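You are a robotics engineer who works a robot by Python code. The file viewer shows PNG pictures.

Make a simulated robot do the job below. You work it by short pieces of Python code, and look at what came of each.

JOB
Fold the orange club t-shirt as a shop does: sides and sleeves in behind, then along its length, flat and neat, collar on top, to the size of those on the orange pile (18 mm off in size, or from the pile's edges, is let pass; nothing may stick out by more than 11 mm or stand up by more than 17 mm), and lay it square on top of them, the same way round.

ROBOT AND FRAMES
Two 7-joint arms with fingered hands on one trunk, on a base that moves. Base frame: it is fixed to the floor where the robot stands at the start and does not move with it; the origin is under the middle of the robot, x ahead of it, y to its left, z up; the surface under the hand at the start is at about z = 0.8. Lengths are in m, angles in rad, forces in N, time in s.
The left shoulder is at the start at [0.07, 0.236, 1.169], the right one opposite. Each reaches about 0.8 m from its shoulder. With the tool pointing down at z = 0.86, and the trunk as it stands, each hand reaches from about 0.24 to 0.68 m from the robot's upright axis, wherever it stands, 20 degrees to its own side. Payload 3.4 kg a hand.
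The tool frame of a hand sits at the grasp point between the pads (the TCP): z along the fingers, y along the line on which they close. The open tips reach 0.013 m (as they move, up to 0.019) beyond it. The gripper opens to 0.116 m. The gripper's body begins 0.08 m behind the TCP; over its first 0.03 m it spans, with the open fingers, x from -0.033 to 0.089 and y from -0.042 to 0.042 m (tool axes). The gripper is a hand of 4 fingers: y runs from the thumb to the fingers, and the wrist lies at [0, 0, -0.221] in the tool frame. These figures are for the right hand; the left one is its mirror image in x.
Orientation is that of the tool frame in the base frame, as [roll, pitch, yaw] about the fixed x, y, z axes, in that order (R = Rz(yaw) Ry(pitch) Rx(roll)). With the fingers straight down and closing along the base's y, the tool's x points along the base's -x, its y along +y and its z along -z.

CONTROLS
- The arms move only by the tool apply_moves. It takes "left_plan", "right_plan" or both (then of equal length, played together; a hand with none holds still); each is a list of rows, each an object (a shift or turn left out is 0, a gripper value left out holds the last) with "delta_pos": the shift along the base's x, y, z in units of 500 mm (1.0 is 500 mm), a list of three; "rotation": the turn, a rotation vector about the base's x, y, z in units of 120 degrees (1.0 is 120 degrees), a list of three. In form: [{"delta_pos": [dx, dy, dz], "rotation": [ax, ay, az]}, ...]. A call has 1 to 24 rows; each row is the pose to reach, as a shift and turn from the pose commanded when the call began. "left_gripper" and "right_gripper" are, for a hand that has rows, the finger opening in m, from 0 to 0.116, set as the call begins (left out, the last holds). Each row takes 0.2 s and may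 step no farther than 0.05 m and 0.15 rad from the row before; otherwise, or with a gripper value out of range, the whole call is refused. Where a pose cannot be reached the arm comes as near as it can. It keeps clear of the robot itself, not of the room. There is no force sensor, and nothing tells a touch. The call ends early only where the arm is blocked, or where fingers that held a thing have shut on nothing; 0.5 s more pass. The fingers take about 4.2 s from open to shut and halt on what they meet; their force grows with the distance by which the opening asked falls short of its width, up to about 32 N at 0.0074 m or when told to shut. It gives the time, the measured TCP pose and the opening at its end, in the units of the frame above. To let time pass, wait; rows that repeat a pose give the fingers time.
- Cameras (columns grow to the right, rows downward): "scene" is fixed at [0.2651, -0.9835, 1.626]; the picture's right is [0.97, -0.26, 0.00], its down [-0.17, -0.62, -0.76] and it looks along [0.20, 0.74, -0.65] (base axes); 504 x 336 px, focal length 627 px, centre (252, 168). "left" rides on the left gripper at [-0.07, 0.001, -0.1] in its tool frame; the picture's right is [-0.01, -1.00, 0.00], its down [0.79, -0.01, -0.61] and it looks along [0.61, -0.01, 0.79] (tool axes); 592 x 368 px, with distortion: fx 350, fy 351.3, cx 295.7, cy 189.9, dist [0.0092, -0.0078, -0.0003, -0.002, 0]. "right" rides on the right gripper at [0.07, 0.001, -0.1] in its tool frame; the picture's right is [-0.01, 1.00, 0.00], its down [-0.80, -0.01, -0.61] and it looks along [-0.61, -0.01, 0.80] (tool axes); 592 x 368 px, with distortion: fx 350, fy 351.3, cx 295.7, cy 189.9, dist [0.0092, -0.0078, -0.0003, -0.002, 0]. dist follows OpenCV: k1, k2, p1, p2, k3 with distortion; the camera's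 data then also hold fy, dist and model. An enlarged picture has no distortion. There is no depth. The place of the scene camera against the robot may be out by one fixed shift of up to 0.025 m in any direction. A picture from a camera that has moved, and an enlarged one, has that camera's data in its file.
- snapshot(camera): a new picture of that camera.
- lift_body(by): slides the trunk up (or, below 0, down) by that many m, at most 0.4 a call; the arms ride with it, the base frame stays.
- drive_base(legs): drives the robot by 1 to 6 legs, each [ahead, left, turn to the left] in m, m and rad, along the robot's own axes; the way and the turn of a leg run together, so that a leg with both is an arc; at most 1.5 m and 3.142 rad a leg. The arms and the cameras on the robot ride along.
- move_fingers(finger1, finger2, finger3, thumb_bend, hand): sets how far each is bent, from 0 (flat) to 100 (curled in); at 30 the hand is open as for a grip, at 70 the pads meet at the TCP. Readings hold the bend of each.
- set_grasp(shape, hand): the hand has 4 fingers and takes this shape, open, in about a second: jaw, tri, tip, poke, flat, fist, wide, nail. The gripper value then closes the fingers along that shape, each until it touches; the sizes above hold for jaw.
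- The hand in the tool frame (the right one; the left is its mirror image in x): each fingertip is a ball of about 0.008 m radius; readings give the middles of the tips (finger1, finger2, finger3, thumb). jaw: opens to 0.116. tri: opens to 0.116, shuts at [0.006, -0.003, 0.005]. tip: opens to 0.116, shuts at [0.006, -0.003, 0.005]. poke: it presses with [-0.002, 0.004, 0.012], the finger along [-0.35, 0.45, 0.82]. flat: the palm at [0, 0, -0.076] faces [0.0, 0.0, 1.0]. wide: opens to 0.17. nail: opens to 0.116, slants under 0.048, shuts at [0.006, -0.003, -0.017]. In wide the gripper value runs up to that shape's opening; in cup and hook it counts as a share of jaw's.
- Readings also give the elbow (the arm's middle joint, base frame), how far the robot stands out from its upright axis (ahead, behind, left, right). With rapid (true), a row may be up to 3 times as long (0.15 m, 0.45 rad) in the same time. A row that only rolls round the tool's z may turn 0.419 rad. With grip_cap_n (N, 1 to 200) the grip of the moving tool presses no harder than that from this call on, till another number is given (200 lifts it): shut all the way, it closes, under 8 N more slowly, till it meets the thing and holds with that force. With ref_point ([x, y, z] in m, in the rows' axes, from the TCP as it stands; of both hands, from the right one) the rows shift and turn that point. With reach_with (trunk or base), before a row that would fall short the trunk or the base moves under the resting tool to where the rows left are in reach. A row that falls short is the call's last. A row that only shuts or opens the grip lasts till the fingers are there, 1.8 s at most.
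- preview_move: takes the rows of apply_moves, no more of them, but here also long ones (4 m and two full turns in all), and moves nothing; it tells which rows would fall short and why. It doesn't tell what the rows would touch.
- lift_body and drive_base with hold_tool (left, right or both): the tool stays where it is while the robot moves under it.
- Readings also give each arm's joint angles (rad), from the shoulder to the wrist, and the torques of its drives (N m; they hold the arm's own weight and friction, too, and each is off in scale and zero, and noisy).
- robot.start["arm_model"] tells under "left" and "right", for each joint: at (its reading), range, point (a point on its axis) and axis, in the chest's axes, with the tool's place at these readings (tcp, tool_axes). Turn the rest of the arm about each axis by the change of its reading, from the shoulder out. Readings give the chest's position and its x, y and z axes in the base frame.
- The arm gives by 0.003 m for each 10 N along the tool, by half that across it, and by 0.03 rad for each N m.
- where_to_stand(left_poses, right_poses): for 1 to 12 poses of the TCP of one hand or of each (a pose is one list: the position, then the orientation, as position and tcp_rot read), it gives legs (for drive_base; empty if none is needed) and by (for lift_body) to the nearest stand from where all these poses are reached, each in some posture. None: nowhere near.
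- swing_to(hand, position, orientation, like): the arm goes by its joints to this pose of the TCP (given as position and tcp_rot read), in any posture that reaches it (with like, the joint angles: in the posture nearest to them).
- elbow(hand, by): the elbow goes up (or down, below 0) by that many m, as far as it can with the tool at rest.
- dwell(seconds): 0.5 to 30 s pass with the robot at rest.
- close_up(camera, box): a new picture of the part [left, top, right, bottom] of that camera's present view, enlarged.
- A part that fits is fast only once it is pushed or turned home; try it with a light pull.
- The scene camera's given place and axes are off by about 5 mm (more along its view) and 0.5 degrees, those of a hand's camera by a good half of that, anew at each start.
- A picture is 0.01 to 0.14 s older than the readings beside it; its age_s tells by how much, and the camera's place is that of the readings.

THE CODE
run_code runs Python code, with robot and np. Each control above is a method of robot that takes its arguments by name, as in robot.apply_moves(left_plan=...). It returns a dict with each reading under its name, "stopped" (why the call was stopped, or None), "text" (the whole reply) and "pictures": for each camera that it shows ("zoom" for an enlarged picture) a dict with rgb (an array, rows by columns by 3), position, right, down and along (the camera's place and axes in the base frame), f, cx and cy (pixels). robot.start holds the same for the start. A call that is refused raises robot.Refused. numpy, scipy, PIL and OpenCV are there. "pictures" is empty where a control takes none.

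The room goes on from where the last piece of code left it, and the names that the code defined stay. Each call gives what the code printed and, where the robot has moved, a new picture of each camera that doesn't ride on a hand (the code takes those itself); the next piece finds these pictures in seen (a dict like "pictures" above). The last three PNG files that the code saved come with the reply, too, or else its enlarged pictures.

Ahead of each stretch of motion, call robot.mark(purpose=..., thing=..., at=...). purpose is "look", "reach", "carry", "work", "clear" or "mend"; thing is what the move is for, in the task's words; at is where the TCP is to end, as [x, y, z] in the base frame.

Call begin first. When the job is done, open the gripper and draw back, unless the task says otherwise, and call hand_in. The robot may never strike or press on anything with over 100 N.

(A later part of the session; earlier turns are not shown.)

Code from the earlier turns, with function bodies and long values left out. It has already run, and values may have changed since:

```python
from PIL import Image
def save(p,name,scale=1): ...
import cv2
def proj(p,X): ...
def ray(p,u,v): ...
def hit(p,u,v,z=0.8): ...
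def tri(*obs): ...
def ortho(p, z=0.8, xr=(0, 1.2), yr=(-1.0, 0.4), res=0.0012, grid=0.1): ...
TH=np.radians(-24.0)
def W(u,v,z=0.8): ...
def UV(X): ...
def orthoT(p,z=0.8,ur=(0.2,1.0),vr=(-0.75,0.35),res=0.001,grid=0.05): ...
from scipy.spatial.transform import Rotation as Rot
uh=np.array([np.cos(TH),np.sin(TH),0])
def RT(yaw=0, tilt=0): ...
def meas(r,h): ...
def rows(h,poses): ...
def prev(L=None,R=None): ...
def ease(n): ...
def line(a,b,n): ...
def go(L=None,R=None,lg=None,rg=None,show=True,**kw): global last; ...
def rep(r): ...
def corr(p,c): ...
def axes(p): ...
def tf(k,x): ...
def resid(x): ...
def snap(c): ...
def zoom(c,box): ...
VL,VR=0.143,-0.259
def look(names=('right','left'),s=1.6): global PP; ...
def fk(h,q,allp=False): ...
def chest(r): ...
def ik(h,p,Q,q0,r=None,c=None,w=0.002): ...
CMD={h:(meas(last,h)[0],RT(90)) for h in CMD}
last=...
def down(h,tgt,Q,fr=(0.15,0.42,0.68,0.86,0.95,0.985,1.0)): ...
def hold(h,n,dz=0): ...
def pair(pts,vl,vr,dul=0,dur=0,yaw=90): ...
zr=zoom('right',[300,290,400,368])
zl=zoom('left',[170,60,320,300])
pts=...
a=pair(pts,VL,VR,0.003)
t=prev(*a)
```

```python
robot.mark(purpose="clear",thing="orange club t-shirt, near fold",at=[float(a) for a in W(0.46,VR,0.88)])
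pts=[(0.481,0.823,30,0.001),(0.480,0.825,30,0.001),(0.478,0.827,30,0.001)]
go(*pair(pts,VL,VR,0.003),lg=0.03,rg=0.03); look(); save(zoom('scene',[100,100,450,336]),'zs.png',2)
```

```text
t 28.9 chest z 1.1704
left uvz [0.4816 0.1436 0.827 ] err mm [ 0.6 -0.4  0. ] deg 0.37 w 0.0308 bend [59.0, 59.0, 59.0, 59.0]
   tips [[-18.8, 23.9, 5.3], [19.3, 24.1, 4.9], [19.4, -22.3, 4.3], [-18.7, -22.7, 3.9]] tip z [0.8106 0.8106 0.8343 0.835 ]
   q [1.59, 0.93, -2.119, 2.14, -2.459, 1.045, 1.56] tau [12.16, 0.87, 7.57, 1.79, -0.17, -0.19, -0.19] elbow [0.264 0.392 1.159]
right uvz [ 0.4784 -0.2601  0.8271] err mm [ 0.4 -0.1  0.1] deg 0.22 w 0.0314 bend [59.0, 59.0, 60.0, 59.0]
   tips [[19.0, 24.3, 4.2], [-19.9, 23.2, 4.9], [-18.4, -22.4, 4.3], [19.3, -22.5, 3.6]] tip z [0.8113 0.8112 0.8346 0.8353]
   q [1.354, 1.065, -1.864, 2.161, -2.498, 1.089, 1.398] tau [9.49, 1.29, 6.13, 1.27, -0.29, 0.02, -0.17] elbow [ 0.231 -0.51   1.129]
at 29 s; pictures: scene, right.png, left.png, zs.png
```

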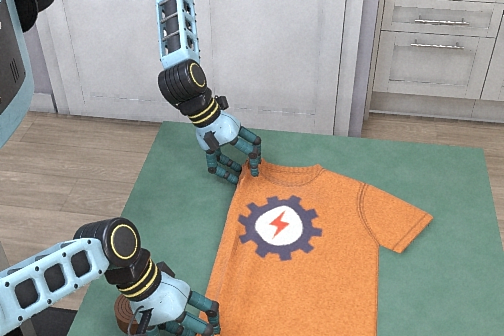

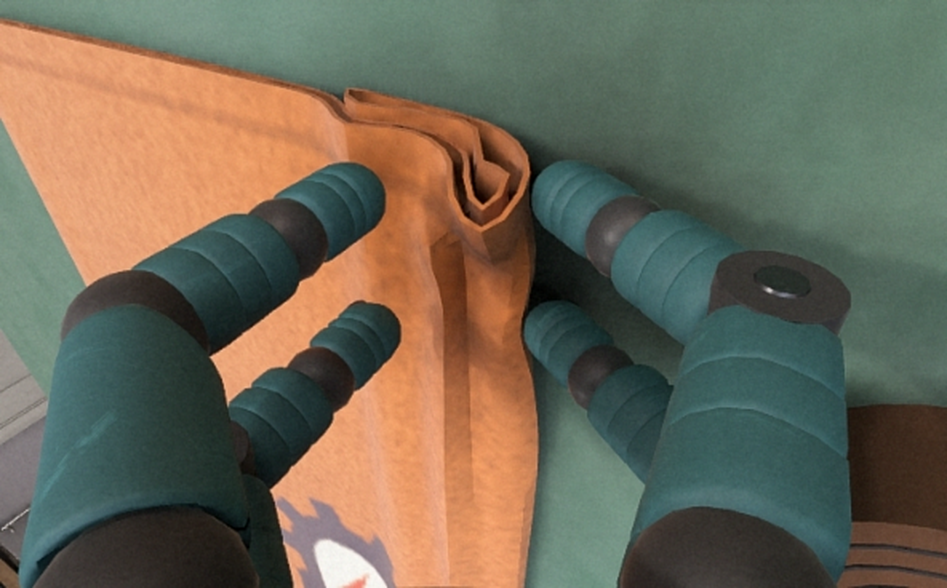

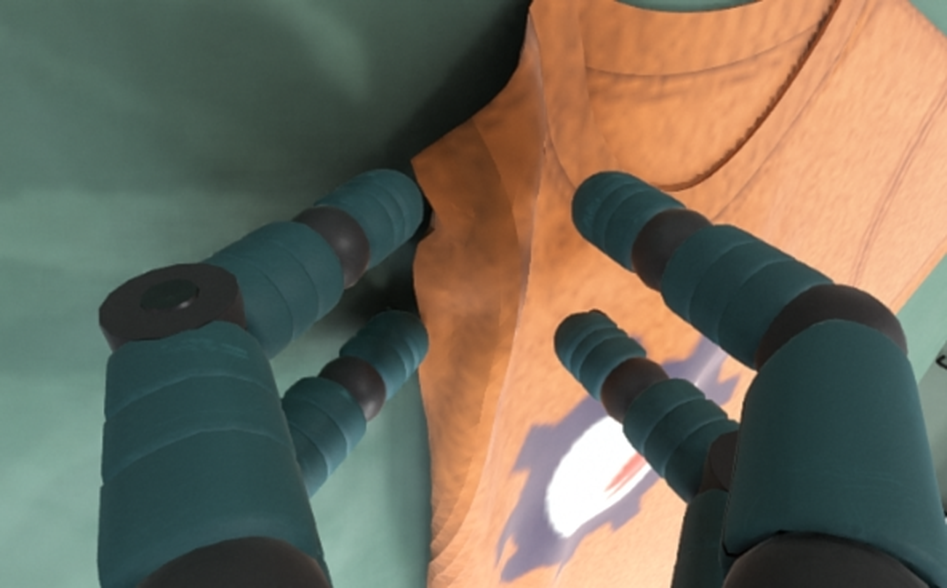

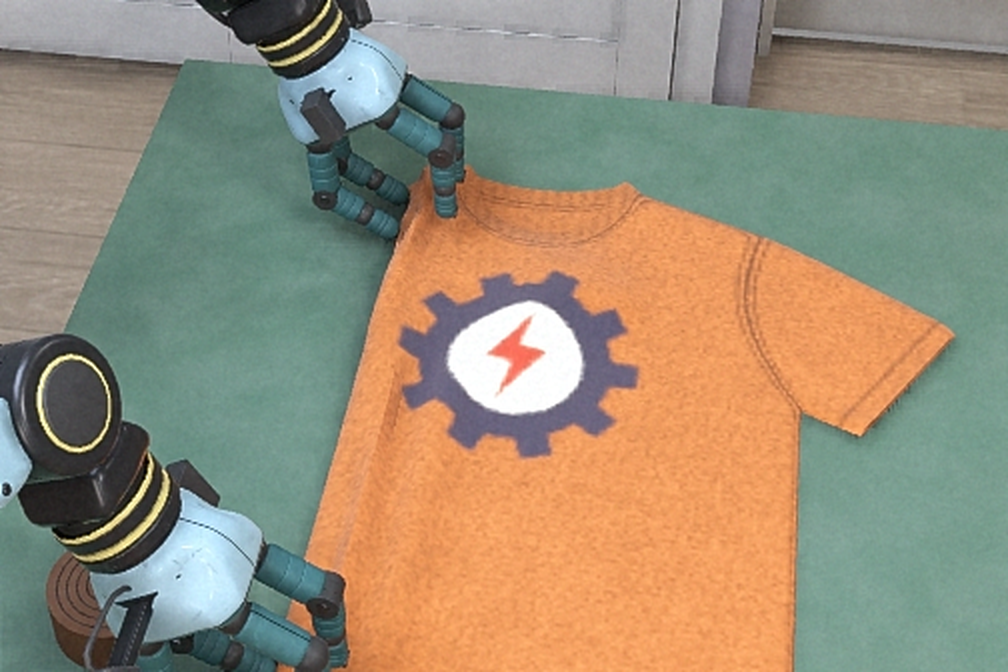

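```python
pts=[(0.473,0.830,30,0.001),(0.465,0.839,29,0.001),(0.459,0.855,26,0.001),(0.462,0.877,20,0.001),(0.475,0.90,13,0.001),(0.492,0.917,6,0.001),(0.505,0.925,1,0.001),(0.51,0.927,0,0.001)]
go(*pair(pts,VL,VR,0.003),lg=0.04,rg=0.04); look(); save(zoom('scene',[150,130,450,336]),'zs.png',2)
```

```text
t 31.2 chest z 1.1707
left uvz [0.5137 0.1437 0.9272] err mm [ 0.7 -0.3  0.2] deg 0.25 w 0.0397 bend [56.0, 56.0, 56.0, 56.0]
   tips [[-18.9, 27.9, 5.1], [19.5, 27.5, 5.8], [19.3, -28.3, 5.3], [-18.7, -27.6, 4.4]] tip z [0.9222 0.9215 0.9218 0.9227]
   q [1.782, 0.747, -1.908, 1.655, -1.428, 1.367, 0.869] tau [14.59, -0.68, 8.74, 0.57, 0.18, -0.27, -0.15] elbow [0.297 0.353 1.207]
right uvz [ 0.5098 -0.2596  0.9275] err mm [-0.2  0.4  0.5] deg 0.09 w 0.0406 bend [56.0, 56.0, 56.0, 56.0]
   tips [[19.8, 27.5, 4.8], [-19.1, 27.7, 5.6], [-18.0, -27.4, 4.1], [19.6, -27.7, 4.3]] tip z [0.9227 0.9219 0.9234 0.9232]
   q [1.583, 0.834, -1.648, 1.686, -1.574, 1.501, 0.85] tau [12.03, 0.28, 6.89, -0.43, -0.12, 0.11, -0.11] elbow [ 0.285 -0.468  1.171]
at 31 s; pictures: scene, right.png, left.png, zs.png
```

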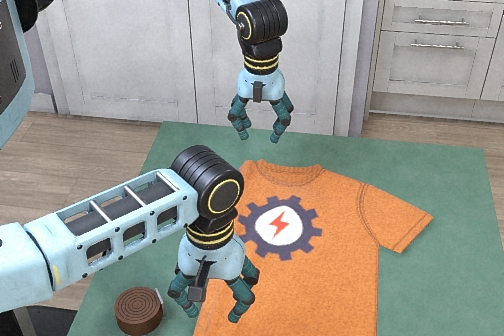

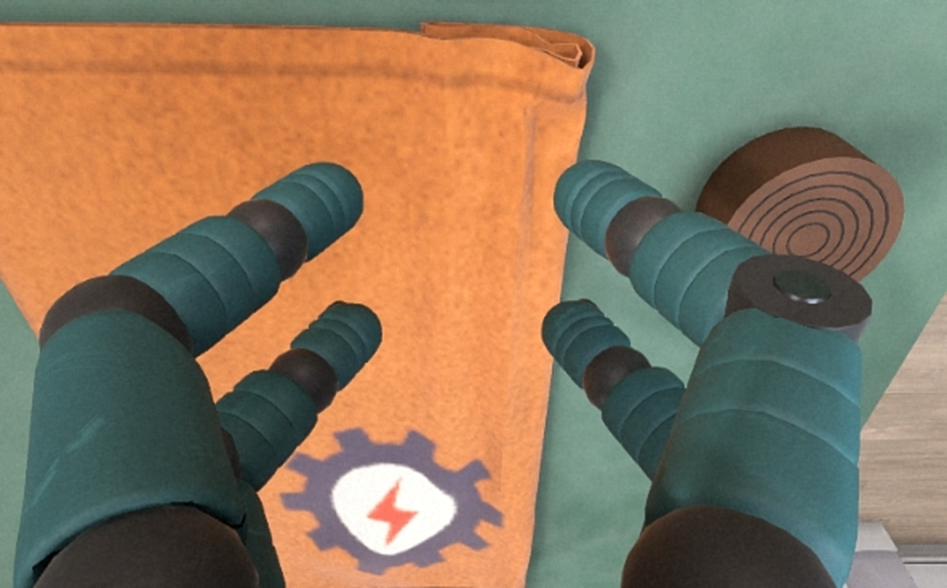

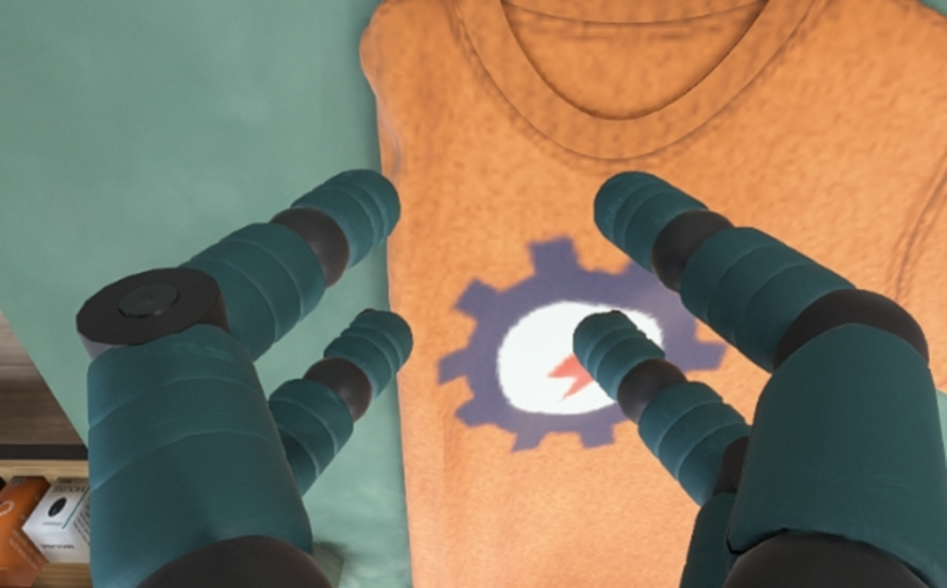

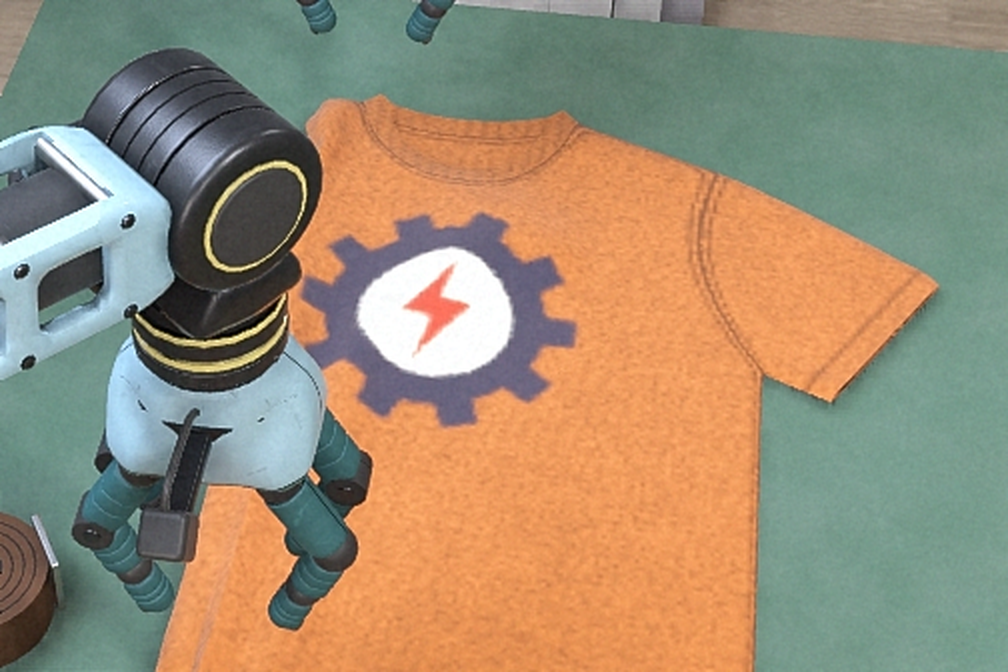

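```python
def cmask(im):
    im=im.astype(float)
    orange=(im[...,0]>110)&(im[...,0]>im[...,2]+35)&(im[...,0]>im[...,1]+15)
    purple=(im[...,2]>im[...,1]+10)&(im[...,0]>60)&(im[...,0]>im[...,1]-8)
    white=im.min(2)>200
    return orange|purple|white
def hmap(ps,ur,vr,zs,res=0.001,win=21):
    sc=[]
    for z in zs:
        F=[];Mk=[]
        for p in ps:
            im=orthoT(p,z,ur,vr,res,0); g=im.astype(np.float32).mean(2)
            m=cv2.erode(cmask(im).astype(np.uint8),np.ones((3,3))); m=cv2.morphologyEx(cmask(im).astype(np.uint8),cv2.MORPH_CLOSE,np.ones((5,5))); m=cv2.erode(m,np.ones((7,7))).astype(np.float32)
            f=cv2.GaussianBlur(g,(0,0),1.0)-cv2.GaussianBlur(g,(0,0),3.5)
            f=f/np.sqrt(cv2.GaussianBlur(f*f,(0,0),3)+0.5)
            F.append(f*m);Mk.append(m)
        num=0;den=0
        for i in range(len(ps)):
            for j in range(i+1,len(ps)):
                m=Mk[i]*Mk[j]; num=num+cv2.GaussianBlur(F[i]*F[j],(0,0),win/3); den=den+cv2.GaussianBlur(m*(F[i]**2+F[j]**2)/2,(0,0),win/3)
        sc.append(num/(den+0.1))
    sc=np.array(sc); return np.array(zs)[sc.argmax(0)],sc.max(0)
def showh(H,C,z0,z1,ur,vr,name,thr=0.25,res=0.001,s=2):
    im=cv2.applyColorMap((np.clip((H-z0)/(z1-z0),0,1)*255).astype(np.uint8),cv2.COLORMAP_JET)[...,::-1].copy(); im[C<thr]=60
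    im=cv2.resize(im,None,fx=s,fy=s,interpolation=cv2.INTER_NEAREST)
    for r in range(12,H.shape[0],25):
        for c in range(12,H.shape[1],25):
            if C[r,c]>=thr: cv2.putText(im,'%d'%round((H[r,c]-0.8)*1000),(c*s-8,r*s+4),0,0.45,(0,0,0),1)
    for x in np.arange(np.ceil(ur[0]/.05)*.05,ur[1],.05): cv2.putText(im,'%.2f'%x,(2,int((ur[1]-x)/res*s)),0,0.4,(255,255,255),1)
    for y in np.arange(np.ceil(vr[0]/.05)*.05,vr[1],.05): cv2.putText(im,'%.2f'%y,(int((vr[1]-y)/res*s),12),0,0.4,(255,255,255),1)
    Image.fromarray(im).save(name)
P3=dict(PP); P3['sz']=zoom('scene',[220,140,400,270])
ur,vr=(0.43,0.78),(-0.32,0.23)
H,C=hmap([P3['sz'],P3['left'],P3['right']],ur,vr,np.arange(0.798,0.835,0.001)); showh(H,C,0.8,0.825,ur,vr,'h.png')
Image.fromarray(orthoT(P3['right'],0.806,ur,vr,0.0005)).save('a.png');Image.fromarray(orthoT(P3['left'],0.806,ur,vr,0.0005)).save('b.png')
```

```text
at 31 s; pictures: h.png, a.png, b.png
```

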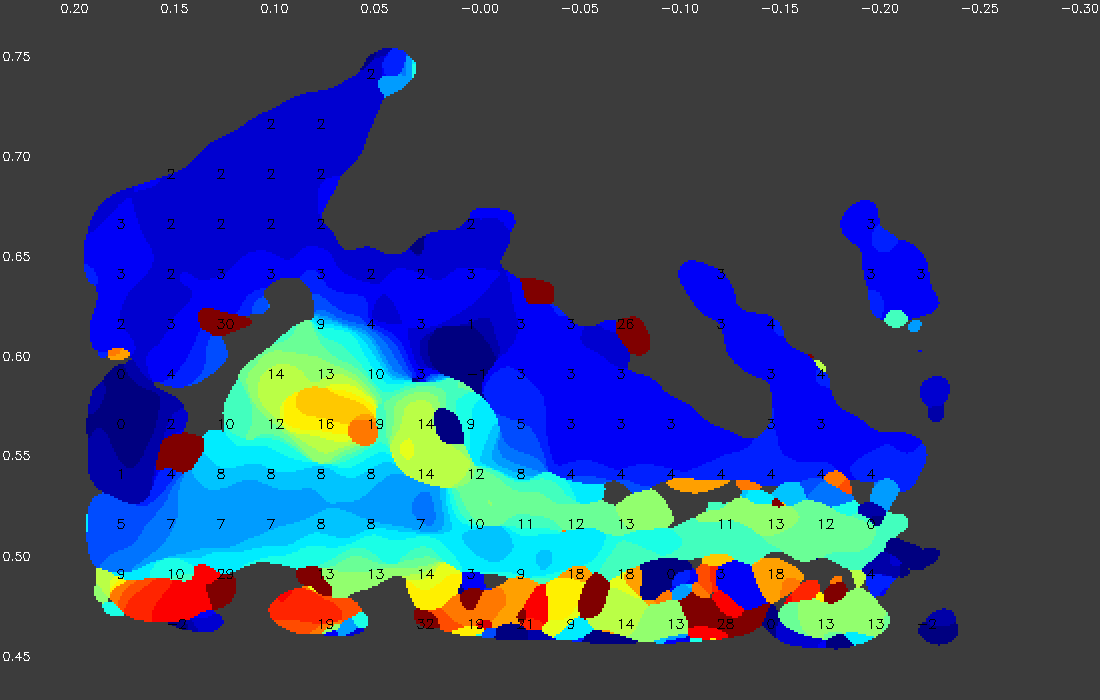

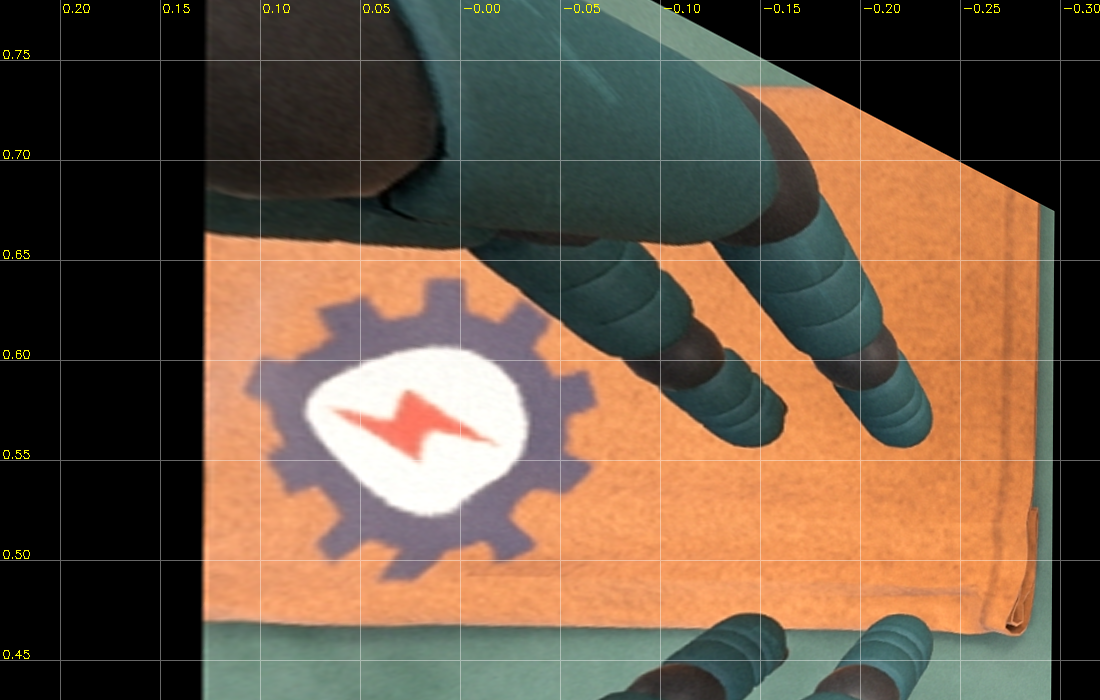

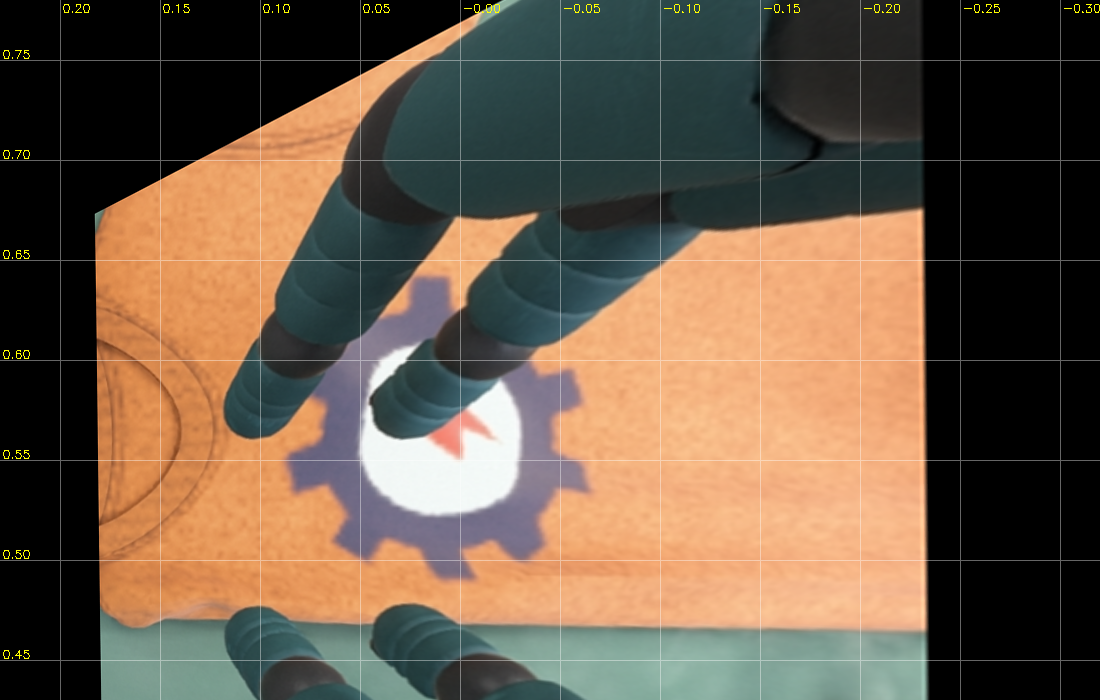

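```python
def drive(legs):
    global last
    b0=np.array(last['robot x, y, heading'])
    r=robot.drive_base(legs=legs); last=r
    b1=np.array(r['robot x, y, heading']); Rz=Rot.from_rotvec([0,0,b1[2]-b0[2]])
    for h in CMD:
        p,Q=CMD[h]; CMD[h]=(Rz.apply(p-np.r_[b0[:2],0])+np.r_[b1[:2],0],Rz*Q)
    print('base',UV([b1[0],b1[1],0]).round(4),np.degrees(b1[2]-TH).round(2),r['stopped']); rep(r); return r
P3['s']=snap('scene')
robot.mark(purpose="reach",thing="orange club t-shirt, far side fold line",at=[float(a) for a in W(0.66,VR,0.8125)])
drive([[0.16,0,0]]); look(); P4=dict(PP); P4['sz']=zoom('scene',[220,140,450,293])
Image.fromarray(np.vstack([orthoT(P4[c],0.803,(0.43,0.87),(-0.33,0.23),0.0006) for c in('right','left')])).save('a.png')
```

```text
base [ 0.1725 -0.0474  0.    ] -0.12 None
t 33.3 chest z 1.1707
left uvz [0.6749 0.1436 0.9263] err mm [ 2.5 -0.2 -0.7] deg 0.35 w 0.0397 bend [56.0, 56.0, 56.0, 56.0]
   tips [[-18.9, 27.9, 5.1], [19.5, 27.5, 5.8], [19.3, -28.3, 5.3], [-18.7, -27.6, 4.4]] tip z [0.9213 0.9207 0.9209 0.9217]
   q [1.78, 0.745, -1.908, 1.655, -1.429, 1.367, 0.871] tau [15.61, 0.21, 9.0, 0.71, 0.17, -0.16, -0.16] elbow [0.457 0.353 1.207]
right uvz [ 0.6714 -0.2596  0.9265] err mm [ 2.   0.6 -0.5] deg 0.1 w 0.0406 bend [56.0, 56.0, 56.0, 56.0]
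   tips [[19.8, 27.5, 4.8], [-19.1, 27.7, 5.6], [-18.0, -27.4, 4.1], [19.6, -27.7, 4.3]] tip z [0.9217 0.9209 0.9224 0.9222]
   q [1.583, 0.834, -1.648, 1.686, -1.574, 1.499, 0.85] tau [13.27, 0.33, 6.91, -0.58, -0.1, 0.18, -0.13] elbow [ 0.446 -0.468  1.171]
at 33 s; pictures: scene, right.png, left.png, a.png
```

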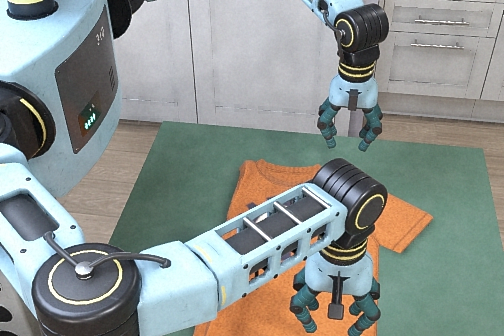

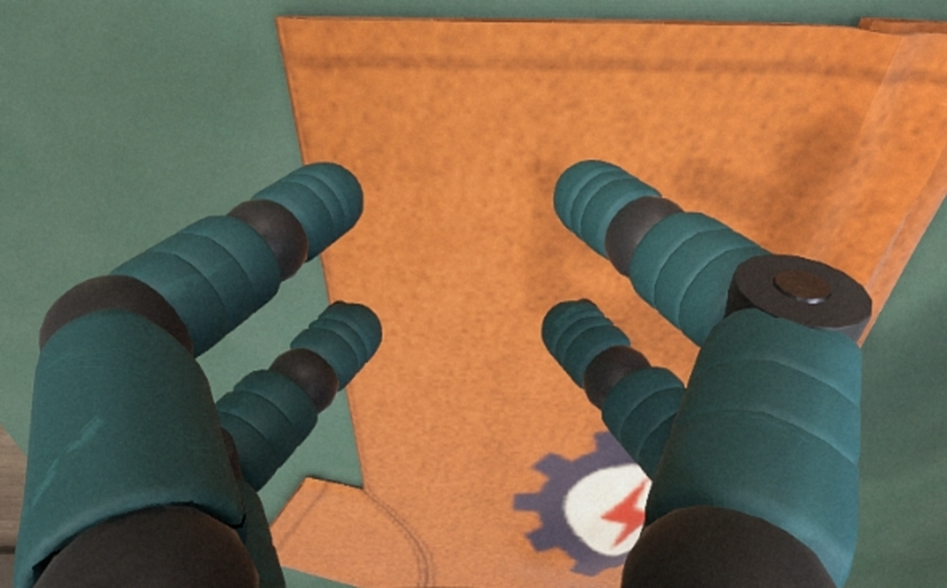

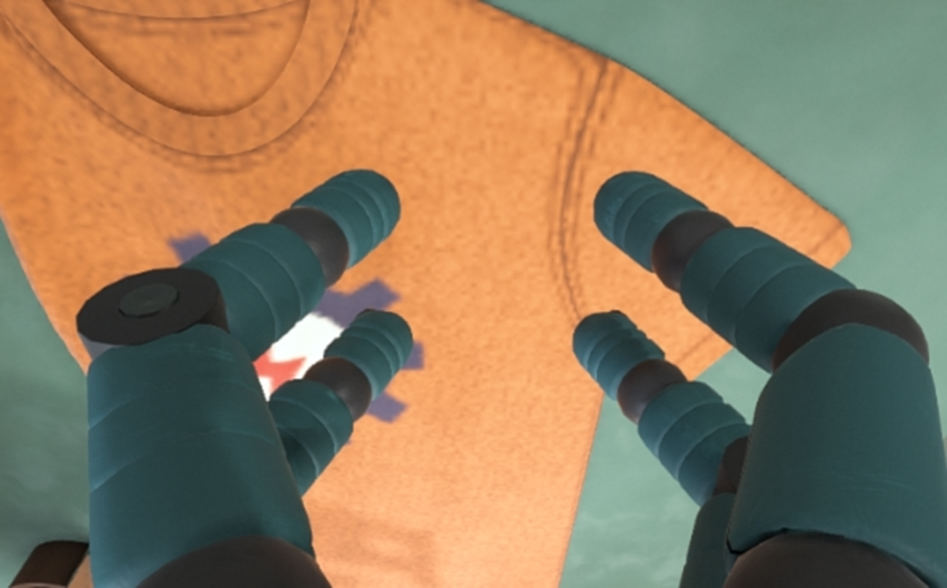

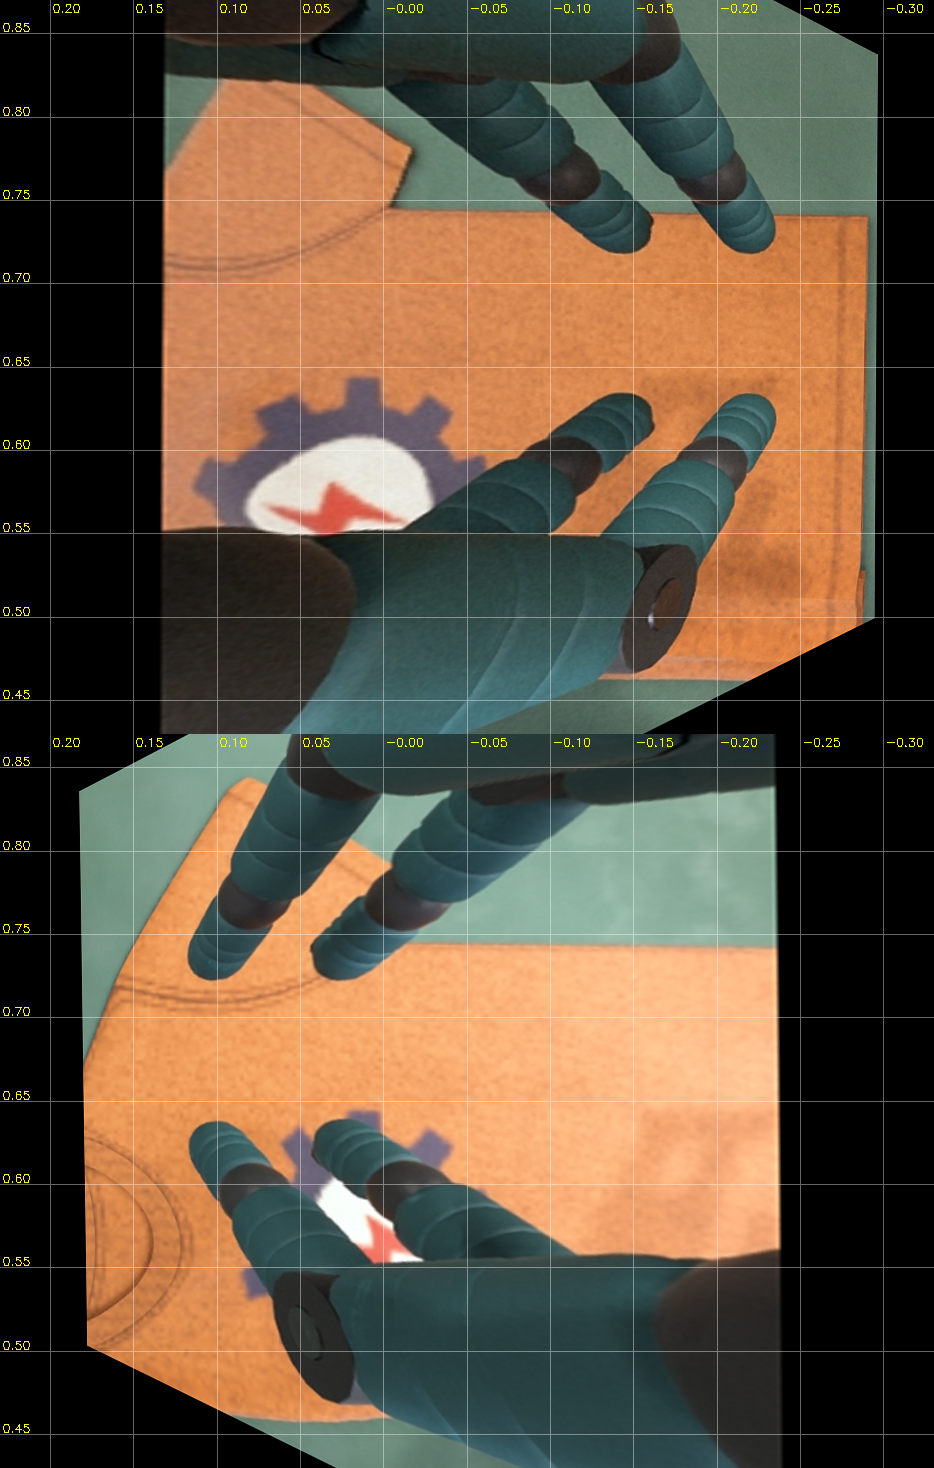

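```python
VL,VR=0.141,-0.259
pts=[(0.659,0.8125,0,0),(0.639,0.8125,0,0),(0.60,0.88,-5,0),(0.55,0.94,-10,0),(0.485,0.99,-18,0),(0.53,0.95,-25,0),(0.6,0.88,-30,0),(0.64,0.822,-30,0),(0.662,0.855,-26,0),(0.64,0.9,-13,0)]
a=pair(pts,VL,VR,0.007); t=prev(*a); print(t[:500])
for h,pl in zip(('left','right'),a):
    q=np.array(last[h+'_joint angles'])
    for p,Q in pl:
        q,e=ik(h,p,Q,q); print(h,q.round(2),round(e,4))
```

```text
every row is in reach
left fingertips at the last pose, as now bent (base frame): [[0.631, -0.106, 0.901], [0.616, -0.141, 0.901], [0.666, -0.163, 0.889], [0.681, -0.128, 0.888]]
right fingertips at the last pose, as now bent (base frame): [[0.447, -0.503, 0.901], [0.462, -0.468, 0.901], [0.512, -0.49, 0.89], [0.497, -0.525, 0.889]]
left [ 1.58  0.68 -2.    1.58 -1.57  1.15  0.9 ] 0.0
left [ 1.59  0.72 -2.02  1.68 -1.61  1.14  0.96] 0.0
left [ 1.72  0.82 -1.97  1.86 -1.48  1.32  0.99] 0.0
left [ 1.84  0.92 -1.91  2.02 -1.33  1.47  1.05] 0.0
left [ 1.93  0.99 -1.85  2.16 -1.12  1.62  1.13] 0.0
left [ 1.8   0.84 -1.9   1.86 -1.11  1.63  0.96] 0.0
left [ 1.6   0.58 -1.93  1.35 -1.12  1.64  0.7 ] 0.0
left [ 1.45  0.38 -1.94  0.94 -1.15  1.62  0.51] 0.0
left [ 1.52  0.39 -1.93  0.96 -1.16  1.63  0.52] 0.0
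left [ 1.69  0.66 -1.91  1.51 -1.29  1.48  0.79] 0.0
right [ 1.39  0.8  -1.75  1.63 -1.72  1.27  0.86] 0.0
right [ 1.39  0.85 -1.76  1.72 -1.75  1.27  0.91] 0.0
right [ 1.5   0.95 -1.7   1.9  -1.6   1.45  0.95] 0.0
right [ 1.6   1.04 -1.64  2.06 -1.43  1.61  1.03] 0.0
right [ 1.68  1.11 -1.58  2.2  -1.2   1.75  1.13] 0.0
right [ 1.58  0.95 -1.64  1.91 -1.23  1.76  0.97] 0.0
right [ 1.45  0.69 -1.7   1.4  -1.28  1.75  0.72] 0.0
right [ 1.36  0.48 -1.74  1.02 -1.33  1.7   0.52] 0.0
right [ 1.43  0.5  -1.72  1.04 -1.34  1.71  0.54] 0.0
right [ 1.52  0.77 -1.67  1.56 -1.44  1.59  0.78] 0.0
at 33 s; pictures: scene
```

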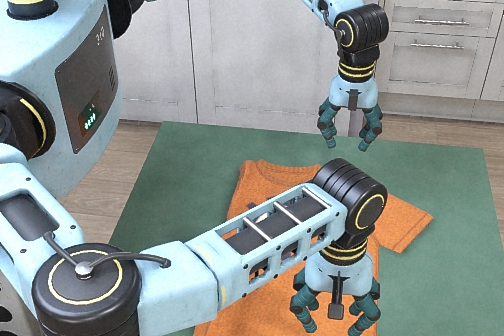

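```python
for h in CMD: CMD[h]=(CMD[h][0]+uh*0.002,CMD[h][1])
go(down('left',W(0.666,VL,0.8125),RT(90)),down('right',W(0.659,VR,0.8125),RT(90)),lg=0.045,rg=0.045); look()
```

```text
t 34.9 chest z 1.1709
left uvz [0.6653 0.1406 0.8151] err mm [-0.7 -0.4  2.6] deg 0.22 w 0.0444 bend [55.0, 55.0, 55.0, 54.0]
   tips [[-19.1, 30.3, 5.4], [19.4, 29.6, 5.2], [19.2, -29.1, 4.7], [-18.9, -29.9, 3.5]] tip z [0.8097 0.81   0.8104 0.8115]
   q [1.569, 0.691, -1.981, 1.59, -1.58, 1.155, 0.902] tau [11.29, 1.23, 5.52, 1.05, 0.27, -0.07, -0.18] elbow [0.468 0.342 1.159]
right uvz [ 0.6578 -0.2587  0.8146] err mm [-1.2  0.3  2.1] deg 0.21 w 0.0448 bend [55.0, 55.0, 55.0, 54.0]
   tips [[19.3, 30.2, 4.5], [-18.7, 30.5, 5.6], [-18.6, -29.8, 3.5], [19.1, -29.5, 3.9]] tip z [0.81   0.8089 0.8112 0.8108]
   q [1.382, 0.803, -1.733, 1.639, -1.731, 1.283, 0.871] tau [9.95, 0.17, 5.33, -0.52, 0.01, 0.11, -0.23] elbow [ 0.446 -0.461  1.127]
at 35 s; pictures: scene, right.png, left.png
```

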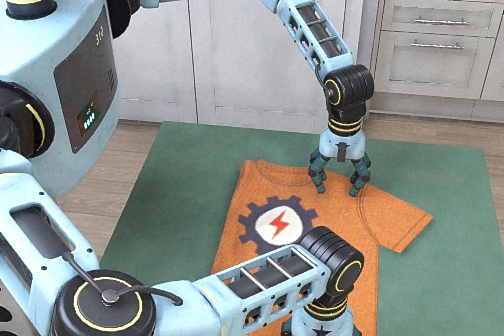

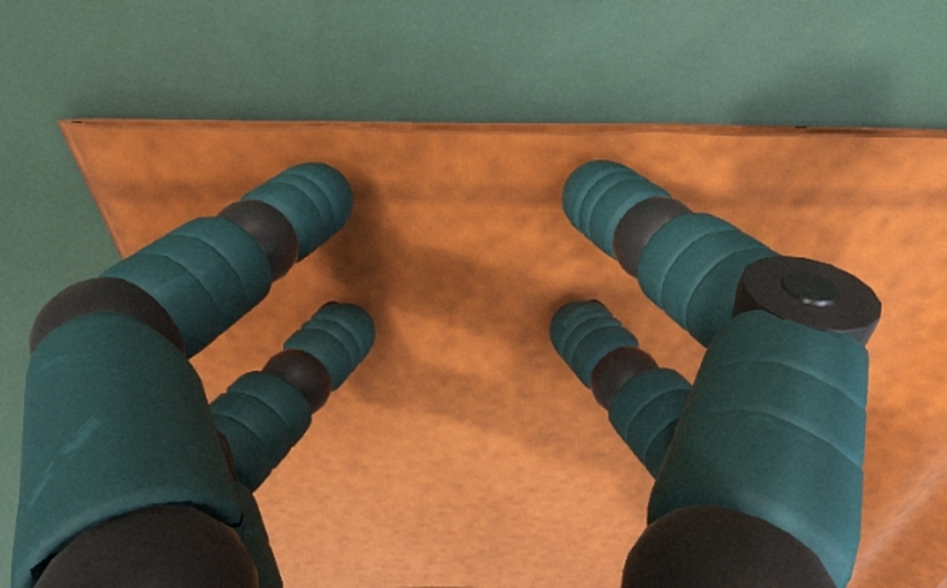

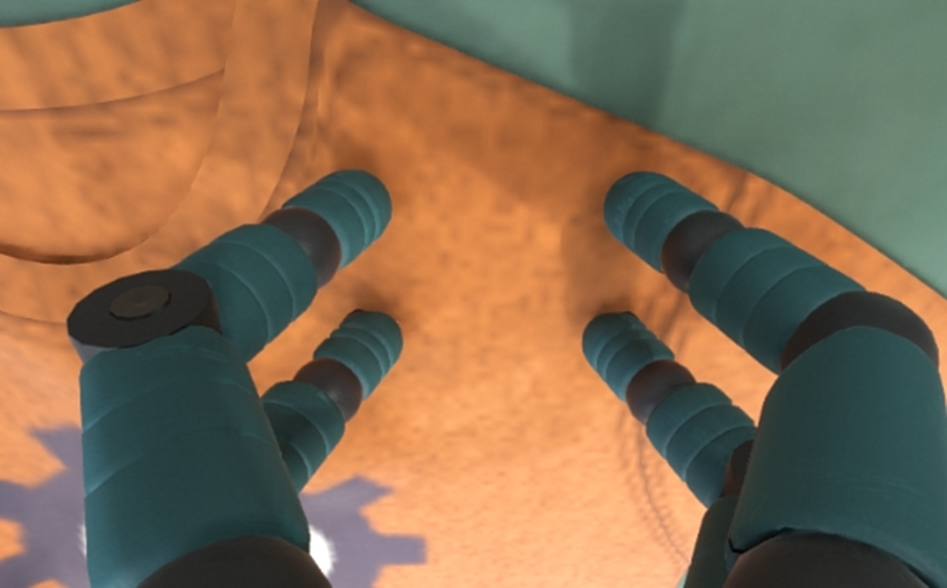

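```python
robot.mark(purpose="work",thing="orange club t-shirt, pinch the far fold line",at=[float(a) for a in W(0.640,VR,0.813)])
pts=[(0.659-0.019*f,0.8125+0.0005*f,0,0) for f in (0.25,0.5,0.72,0.9,1.0,1.0)]
go(*pair(pts,VL,VR,0.007),lg=0.0,rg=0.0); look()
```

```text
t 36.7 chest z 1.1708
left uvz [0.646  0.1405 0.8155] err mm [-1.  -0.5  2.5] deg 0.24 w 0.0011 bend [68.0, 69.0, 68.0, 70.0]
   tips [[-18.9, 11.3, 4.3], [19.5, 8.5, 4.9], [19.4, -10.9, 4.8], [-18.7, -8.0, 5.0]] tip z [0.8112 0.8106 0.8107 0.8105]
   q [1.58, 0.735, -1.993, 1.682, -1.613, 1.154, 0.96] tau [11.11, 0.01, 4.74, 0.93, 0.26, -0.1, -0.18] elbow [0.461 0.351 1.161]
right uvz [ 0.639  -0.2582  0.8151] err mm [-1.   0.8  2.1] deg 0.34 w 0.0058 bend [67.0, 68.0, 63.0, 70.0]
   tips [[19.0, 12.4, 5.1], [-18.8, 10.0, 4.3], [-19.1, -17.6, 3.9], [19.3, -9.2, 5.2]] tip z [0.81   0.8107 0.8113 0.81  ]
   q [1.379, 0.848, -1.738, 1.73, -1.758, 1.283, 0.922] tau [9.5, 0.29, 4.57, -0.36, 0.02, 0.3, -0.14] elbow [ 0.438 -0.47   1.128]
at 38 s; pictures: scene, right.png, left.png
```

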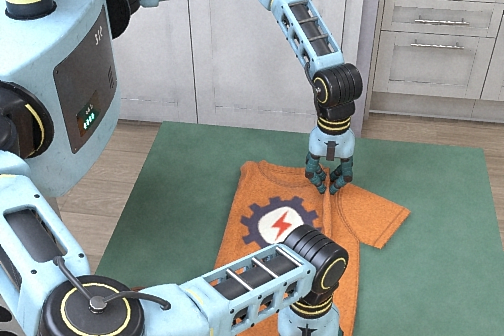

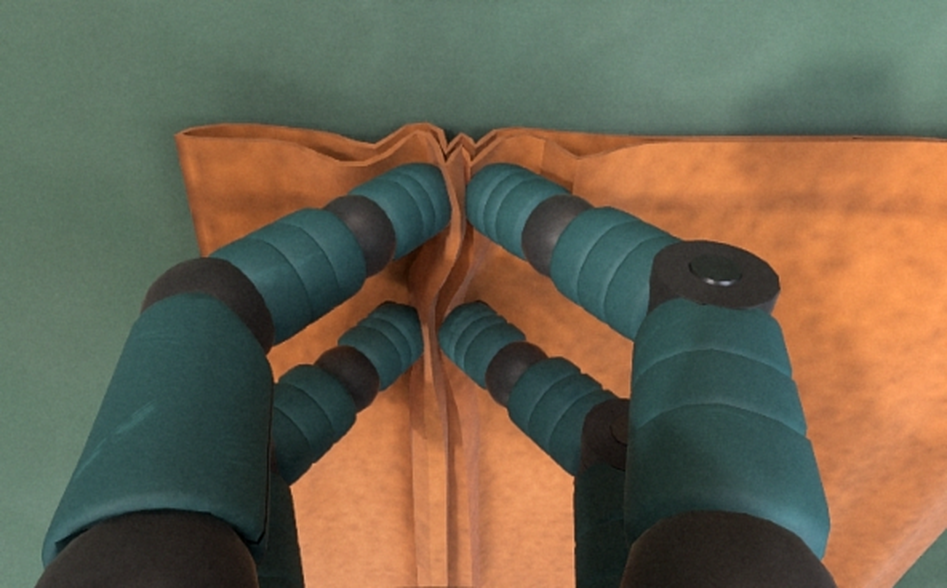

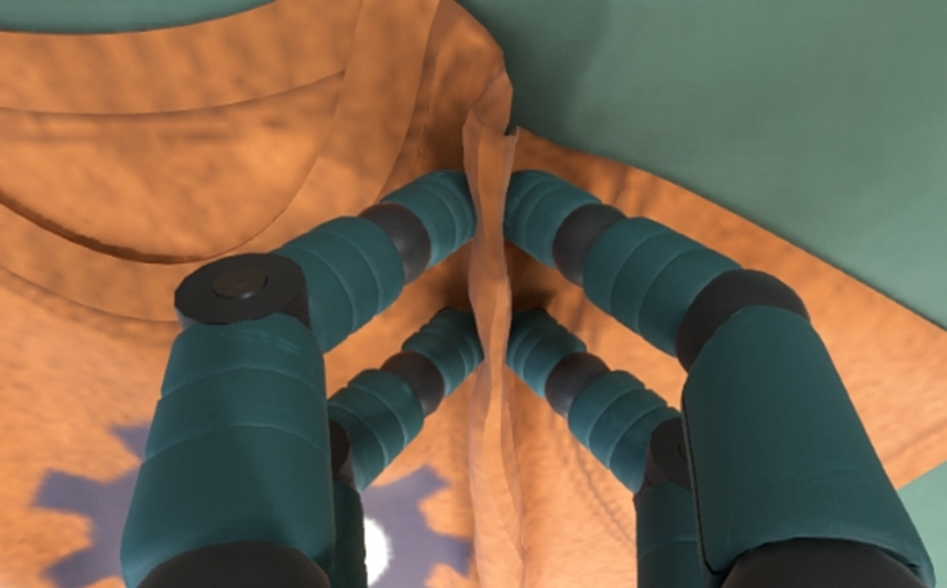

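```python
save(zoom('right',[235,60,335,160]),'zr.png',2); save(zoom('right',[215,130,335,260]),'zr2.png',1.5); save(zoom('left',[240,40,380,240]),'zl.png',1.5)
```

```text
at 38 s; pictures: zr.png, zr2.png, zl.png
```

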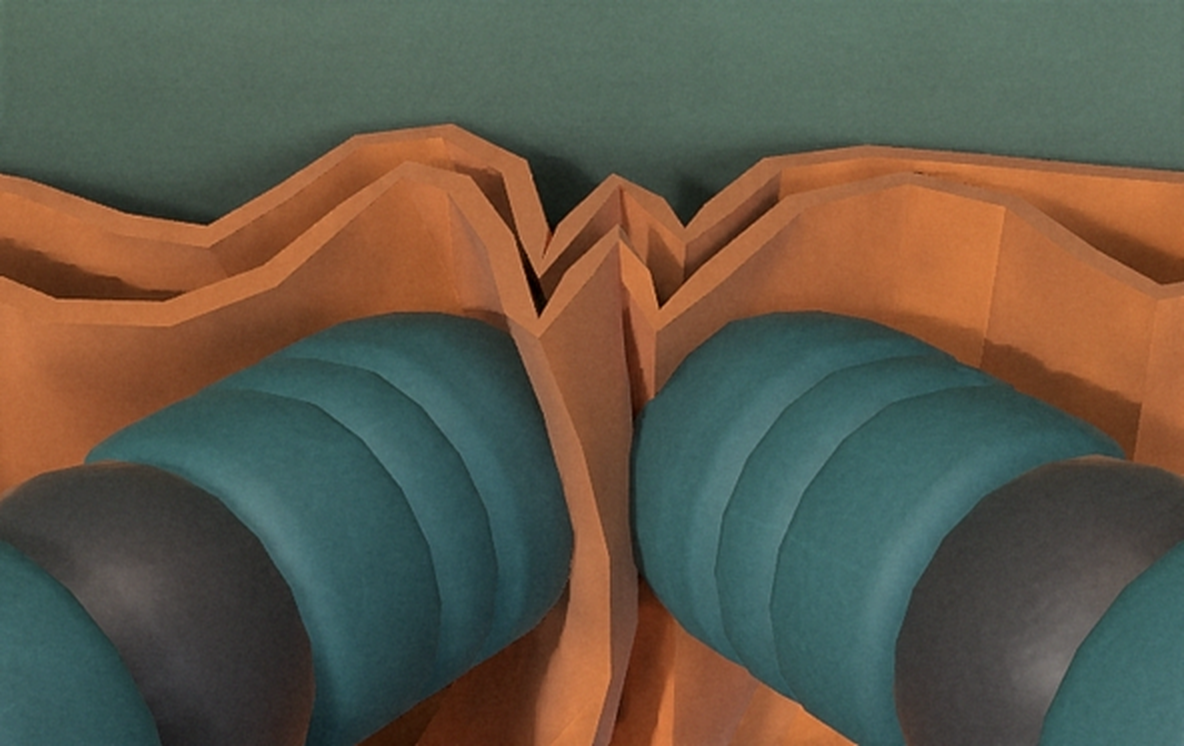

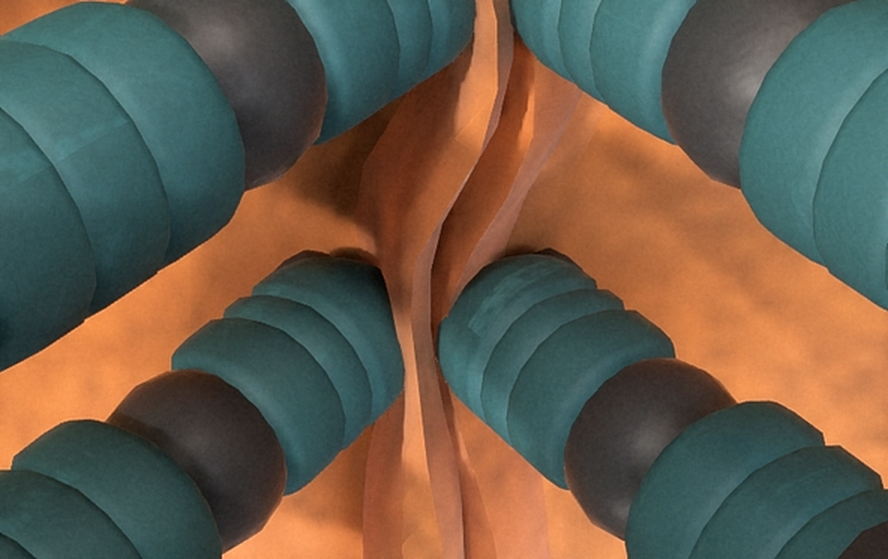

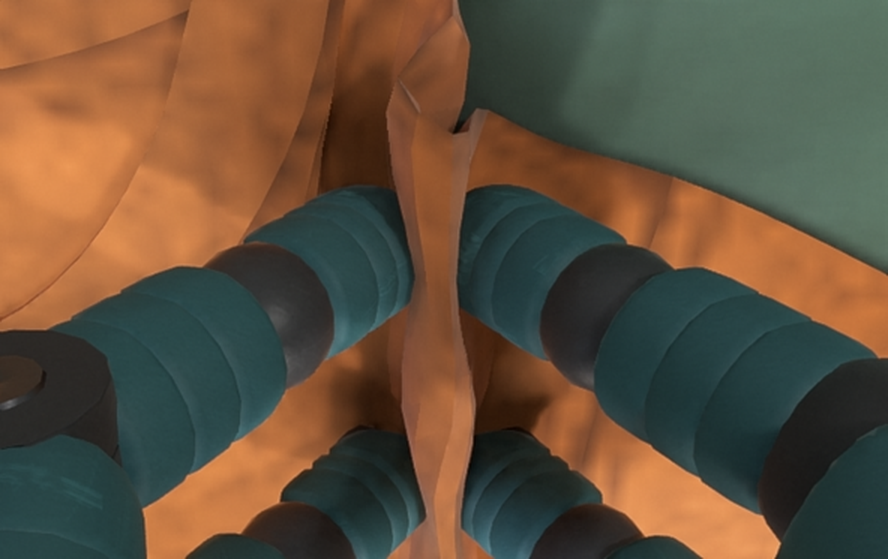

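```python
robot.mark(purpose="work",thing="orange club t-shirt, fold far side and sleeve behind",at=[float(a) for a in W(0.487,VR,0.988)])
pts=[(0.639,0.819,0,0.0005),(0.635,0.831,-1,0.001),(0.626,0.847,-3,0.0015),(0.614,0.864,-5,0.002),(0.604,0.877,-6,0.002)]
go(*pair(pts,VL,VR,0.007)); look()
```

```text
t 39.5 chest z 1.1713
left uvz [0.6104 0.1423 0.8773] err mm [-0.6 -0.7  0.3] deg 0.27 w 0.0 bend [69.0, 70.0, 69.0, 70.0]
   tips [[-19.1, 10.3, 5.0], [19.0, 7.9, 5.0], [19.4, -8.3, 5.3], [-18.4, -6.3, 4.8]] tip z [0.8734 0.8732 0.8712 0.8718]
   q [1.71, 0.815, -1.963, 1.822, -1.456, 1.323, 0.962] tau [13.63, -0.49, 8.75, 0.54, 0.31, 0.08, -0.21] elbow [0.447 0.369 1.189]
right uvz [ 0.6031 -0.2602  0.8775] err mm [-0.9  0.8  0.5] deg 0.33 w 0.0038 bend [70.0, 73.0, 65.0, 69.0]
   tips [[18.1, 9.4, 4.0], [-19.2, 1.5, 4.3], [-19.4, -15.6, 4.4], [18.2, -7.9, 3.9]] tip z [0.8744 0.8735 0.8716 0.8727]
   q [1.492, 0.932, -1.7, 1.871, -1.59, 1.457, 0.935] tau [11.51, -0.14, 6.66, -0.51, 0.02, 0.42, -0.17] elbow [ 0.426 -0.487  1.153]
at 41 s; pictures: scene, right.png, left.png
```

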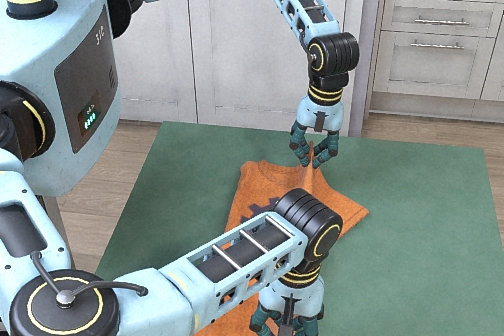

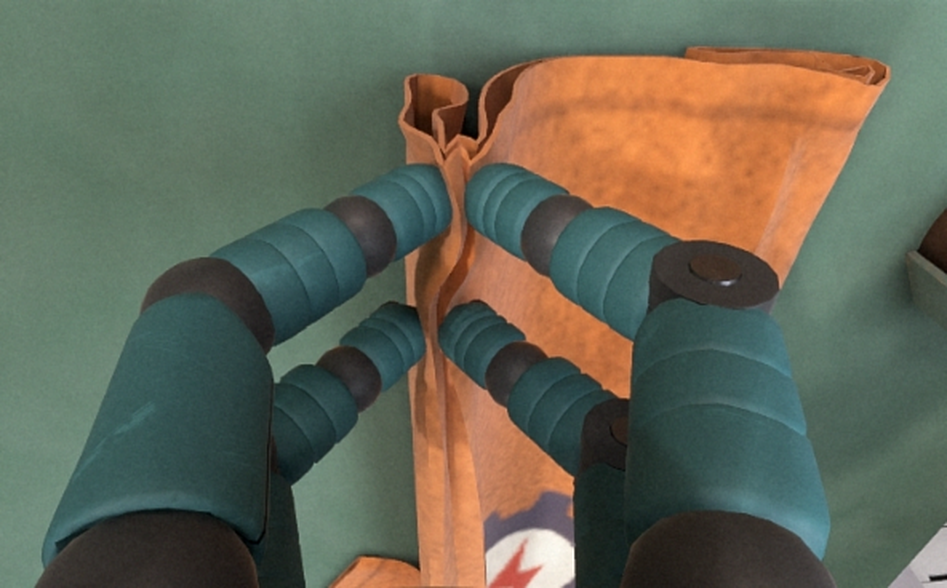

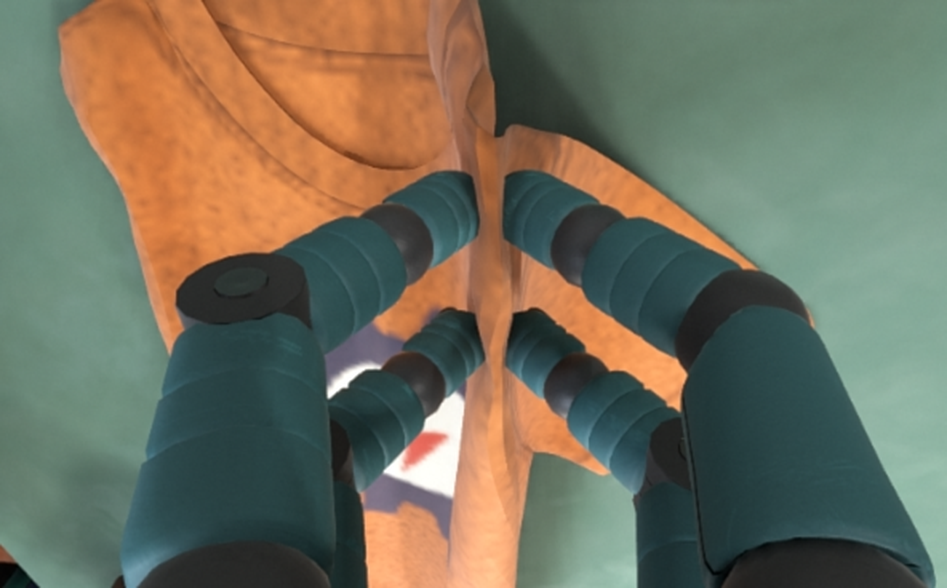

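```python
pts=[(0.595,0.887,-7,0.002),(0.578,0.905,-9,0.002),(0.559,0.924,-11,0.002),(0.540,0.943,-13,0.002),(0.521,0.961,-15,0.002),(0.504,0.976,-17,0.002),(0.493,0.985,-18,0.002),(0.489,0.988,-19,0.002)]
go(*pair(pts,VL,VR,0.007)); look(); save(zoom('scene',[150,60,400,300]),'zs.png',2)
```

```text
t 42.8 chest z 1.1711
left uvz [0.4956 0.1426 0.988 ] err mm [-0.4 -0.4  0. ] deg 0.33 w 0.0 bend [69.0, 69.0, 70.0, 70.0]
   tips [[-19.1, 10.3, 5.0], [19.0, 7.9, 5.0], [19.4, -8.3, 5.3], [-18.4, -6.3, 4.8]] tip z [0.9866 0.9859 0.9803 0.9814]
   q [1.918, 0.995, -1.857, 2.138, -1.11, 1.623, 1.107] tau [10.85, -0.52, 8.13, 0.4, 0.51, 0.22, -0.16] elbow [0.406 0.402 1.222]
right uvz [ 0.4881 -0.2607  0.9887] err mm [-0.9  0.3  0.7] deg 0.37 w 0.0041 bend [70.0, 73.0, 65.0, 69.0]
   tips [[18.1, 9.4, 4.0], [-19.2, 1.5, 4.3], [-19.3, -15.1, 3.9], [18.2, -7.9, 3.9]] tip z [0.988  0.985  0.98   0.9825]
   q [1.642, 1.096, -1.553, 2.182, -1.206, 1.772, 1.122] tau [9.41, -0.43, 6.17, -1.21, 0.26, 0.55, -0.08] elbow [ 0.391 -0.514  1.183]
at 44 s; pictures: scene, right.png, left.png, zs.png
```

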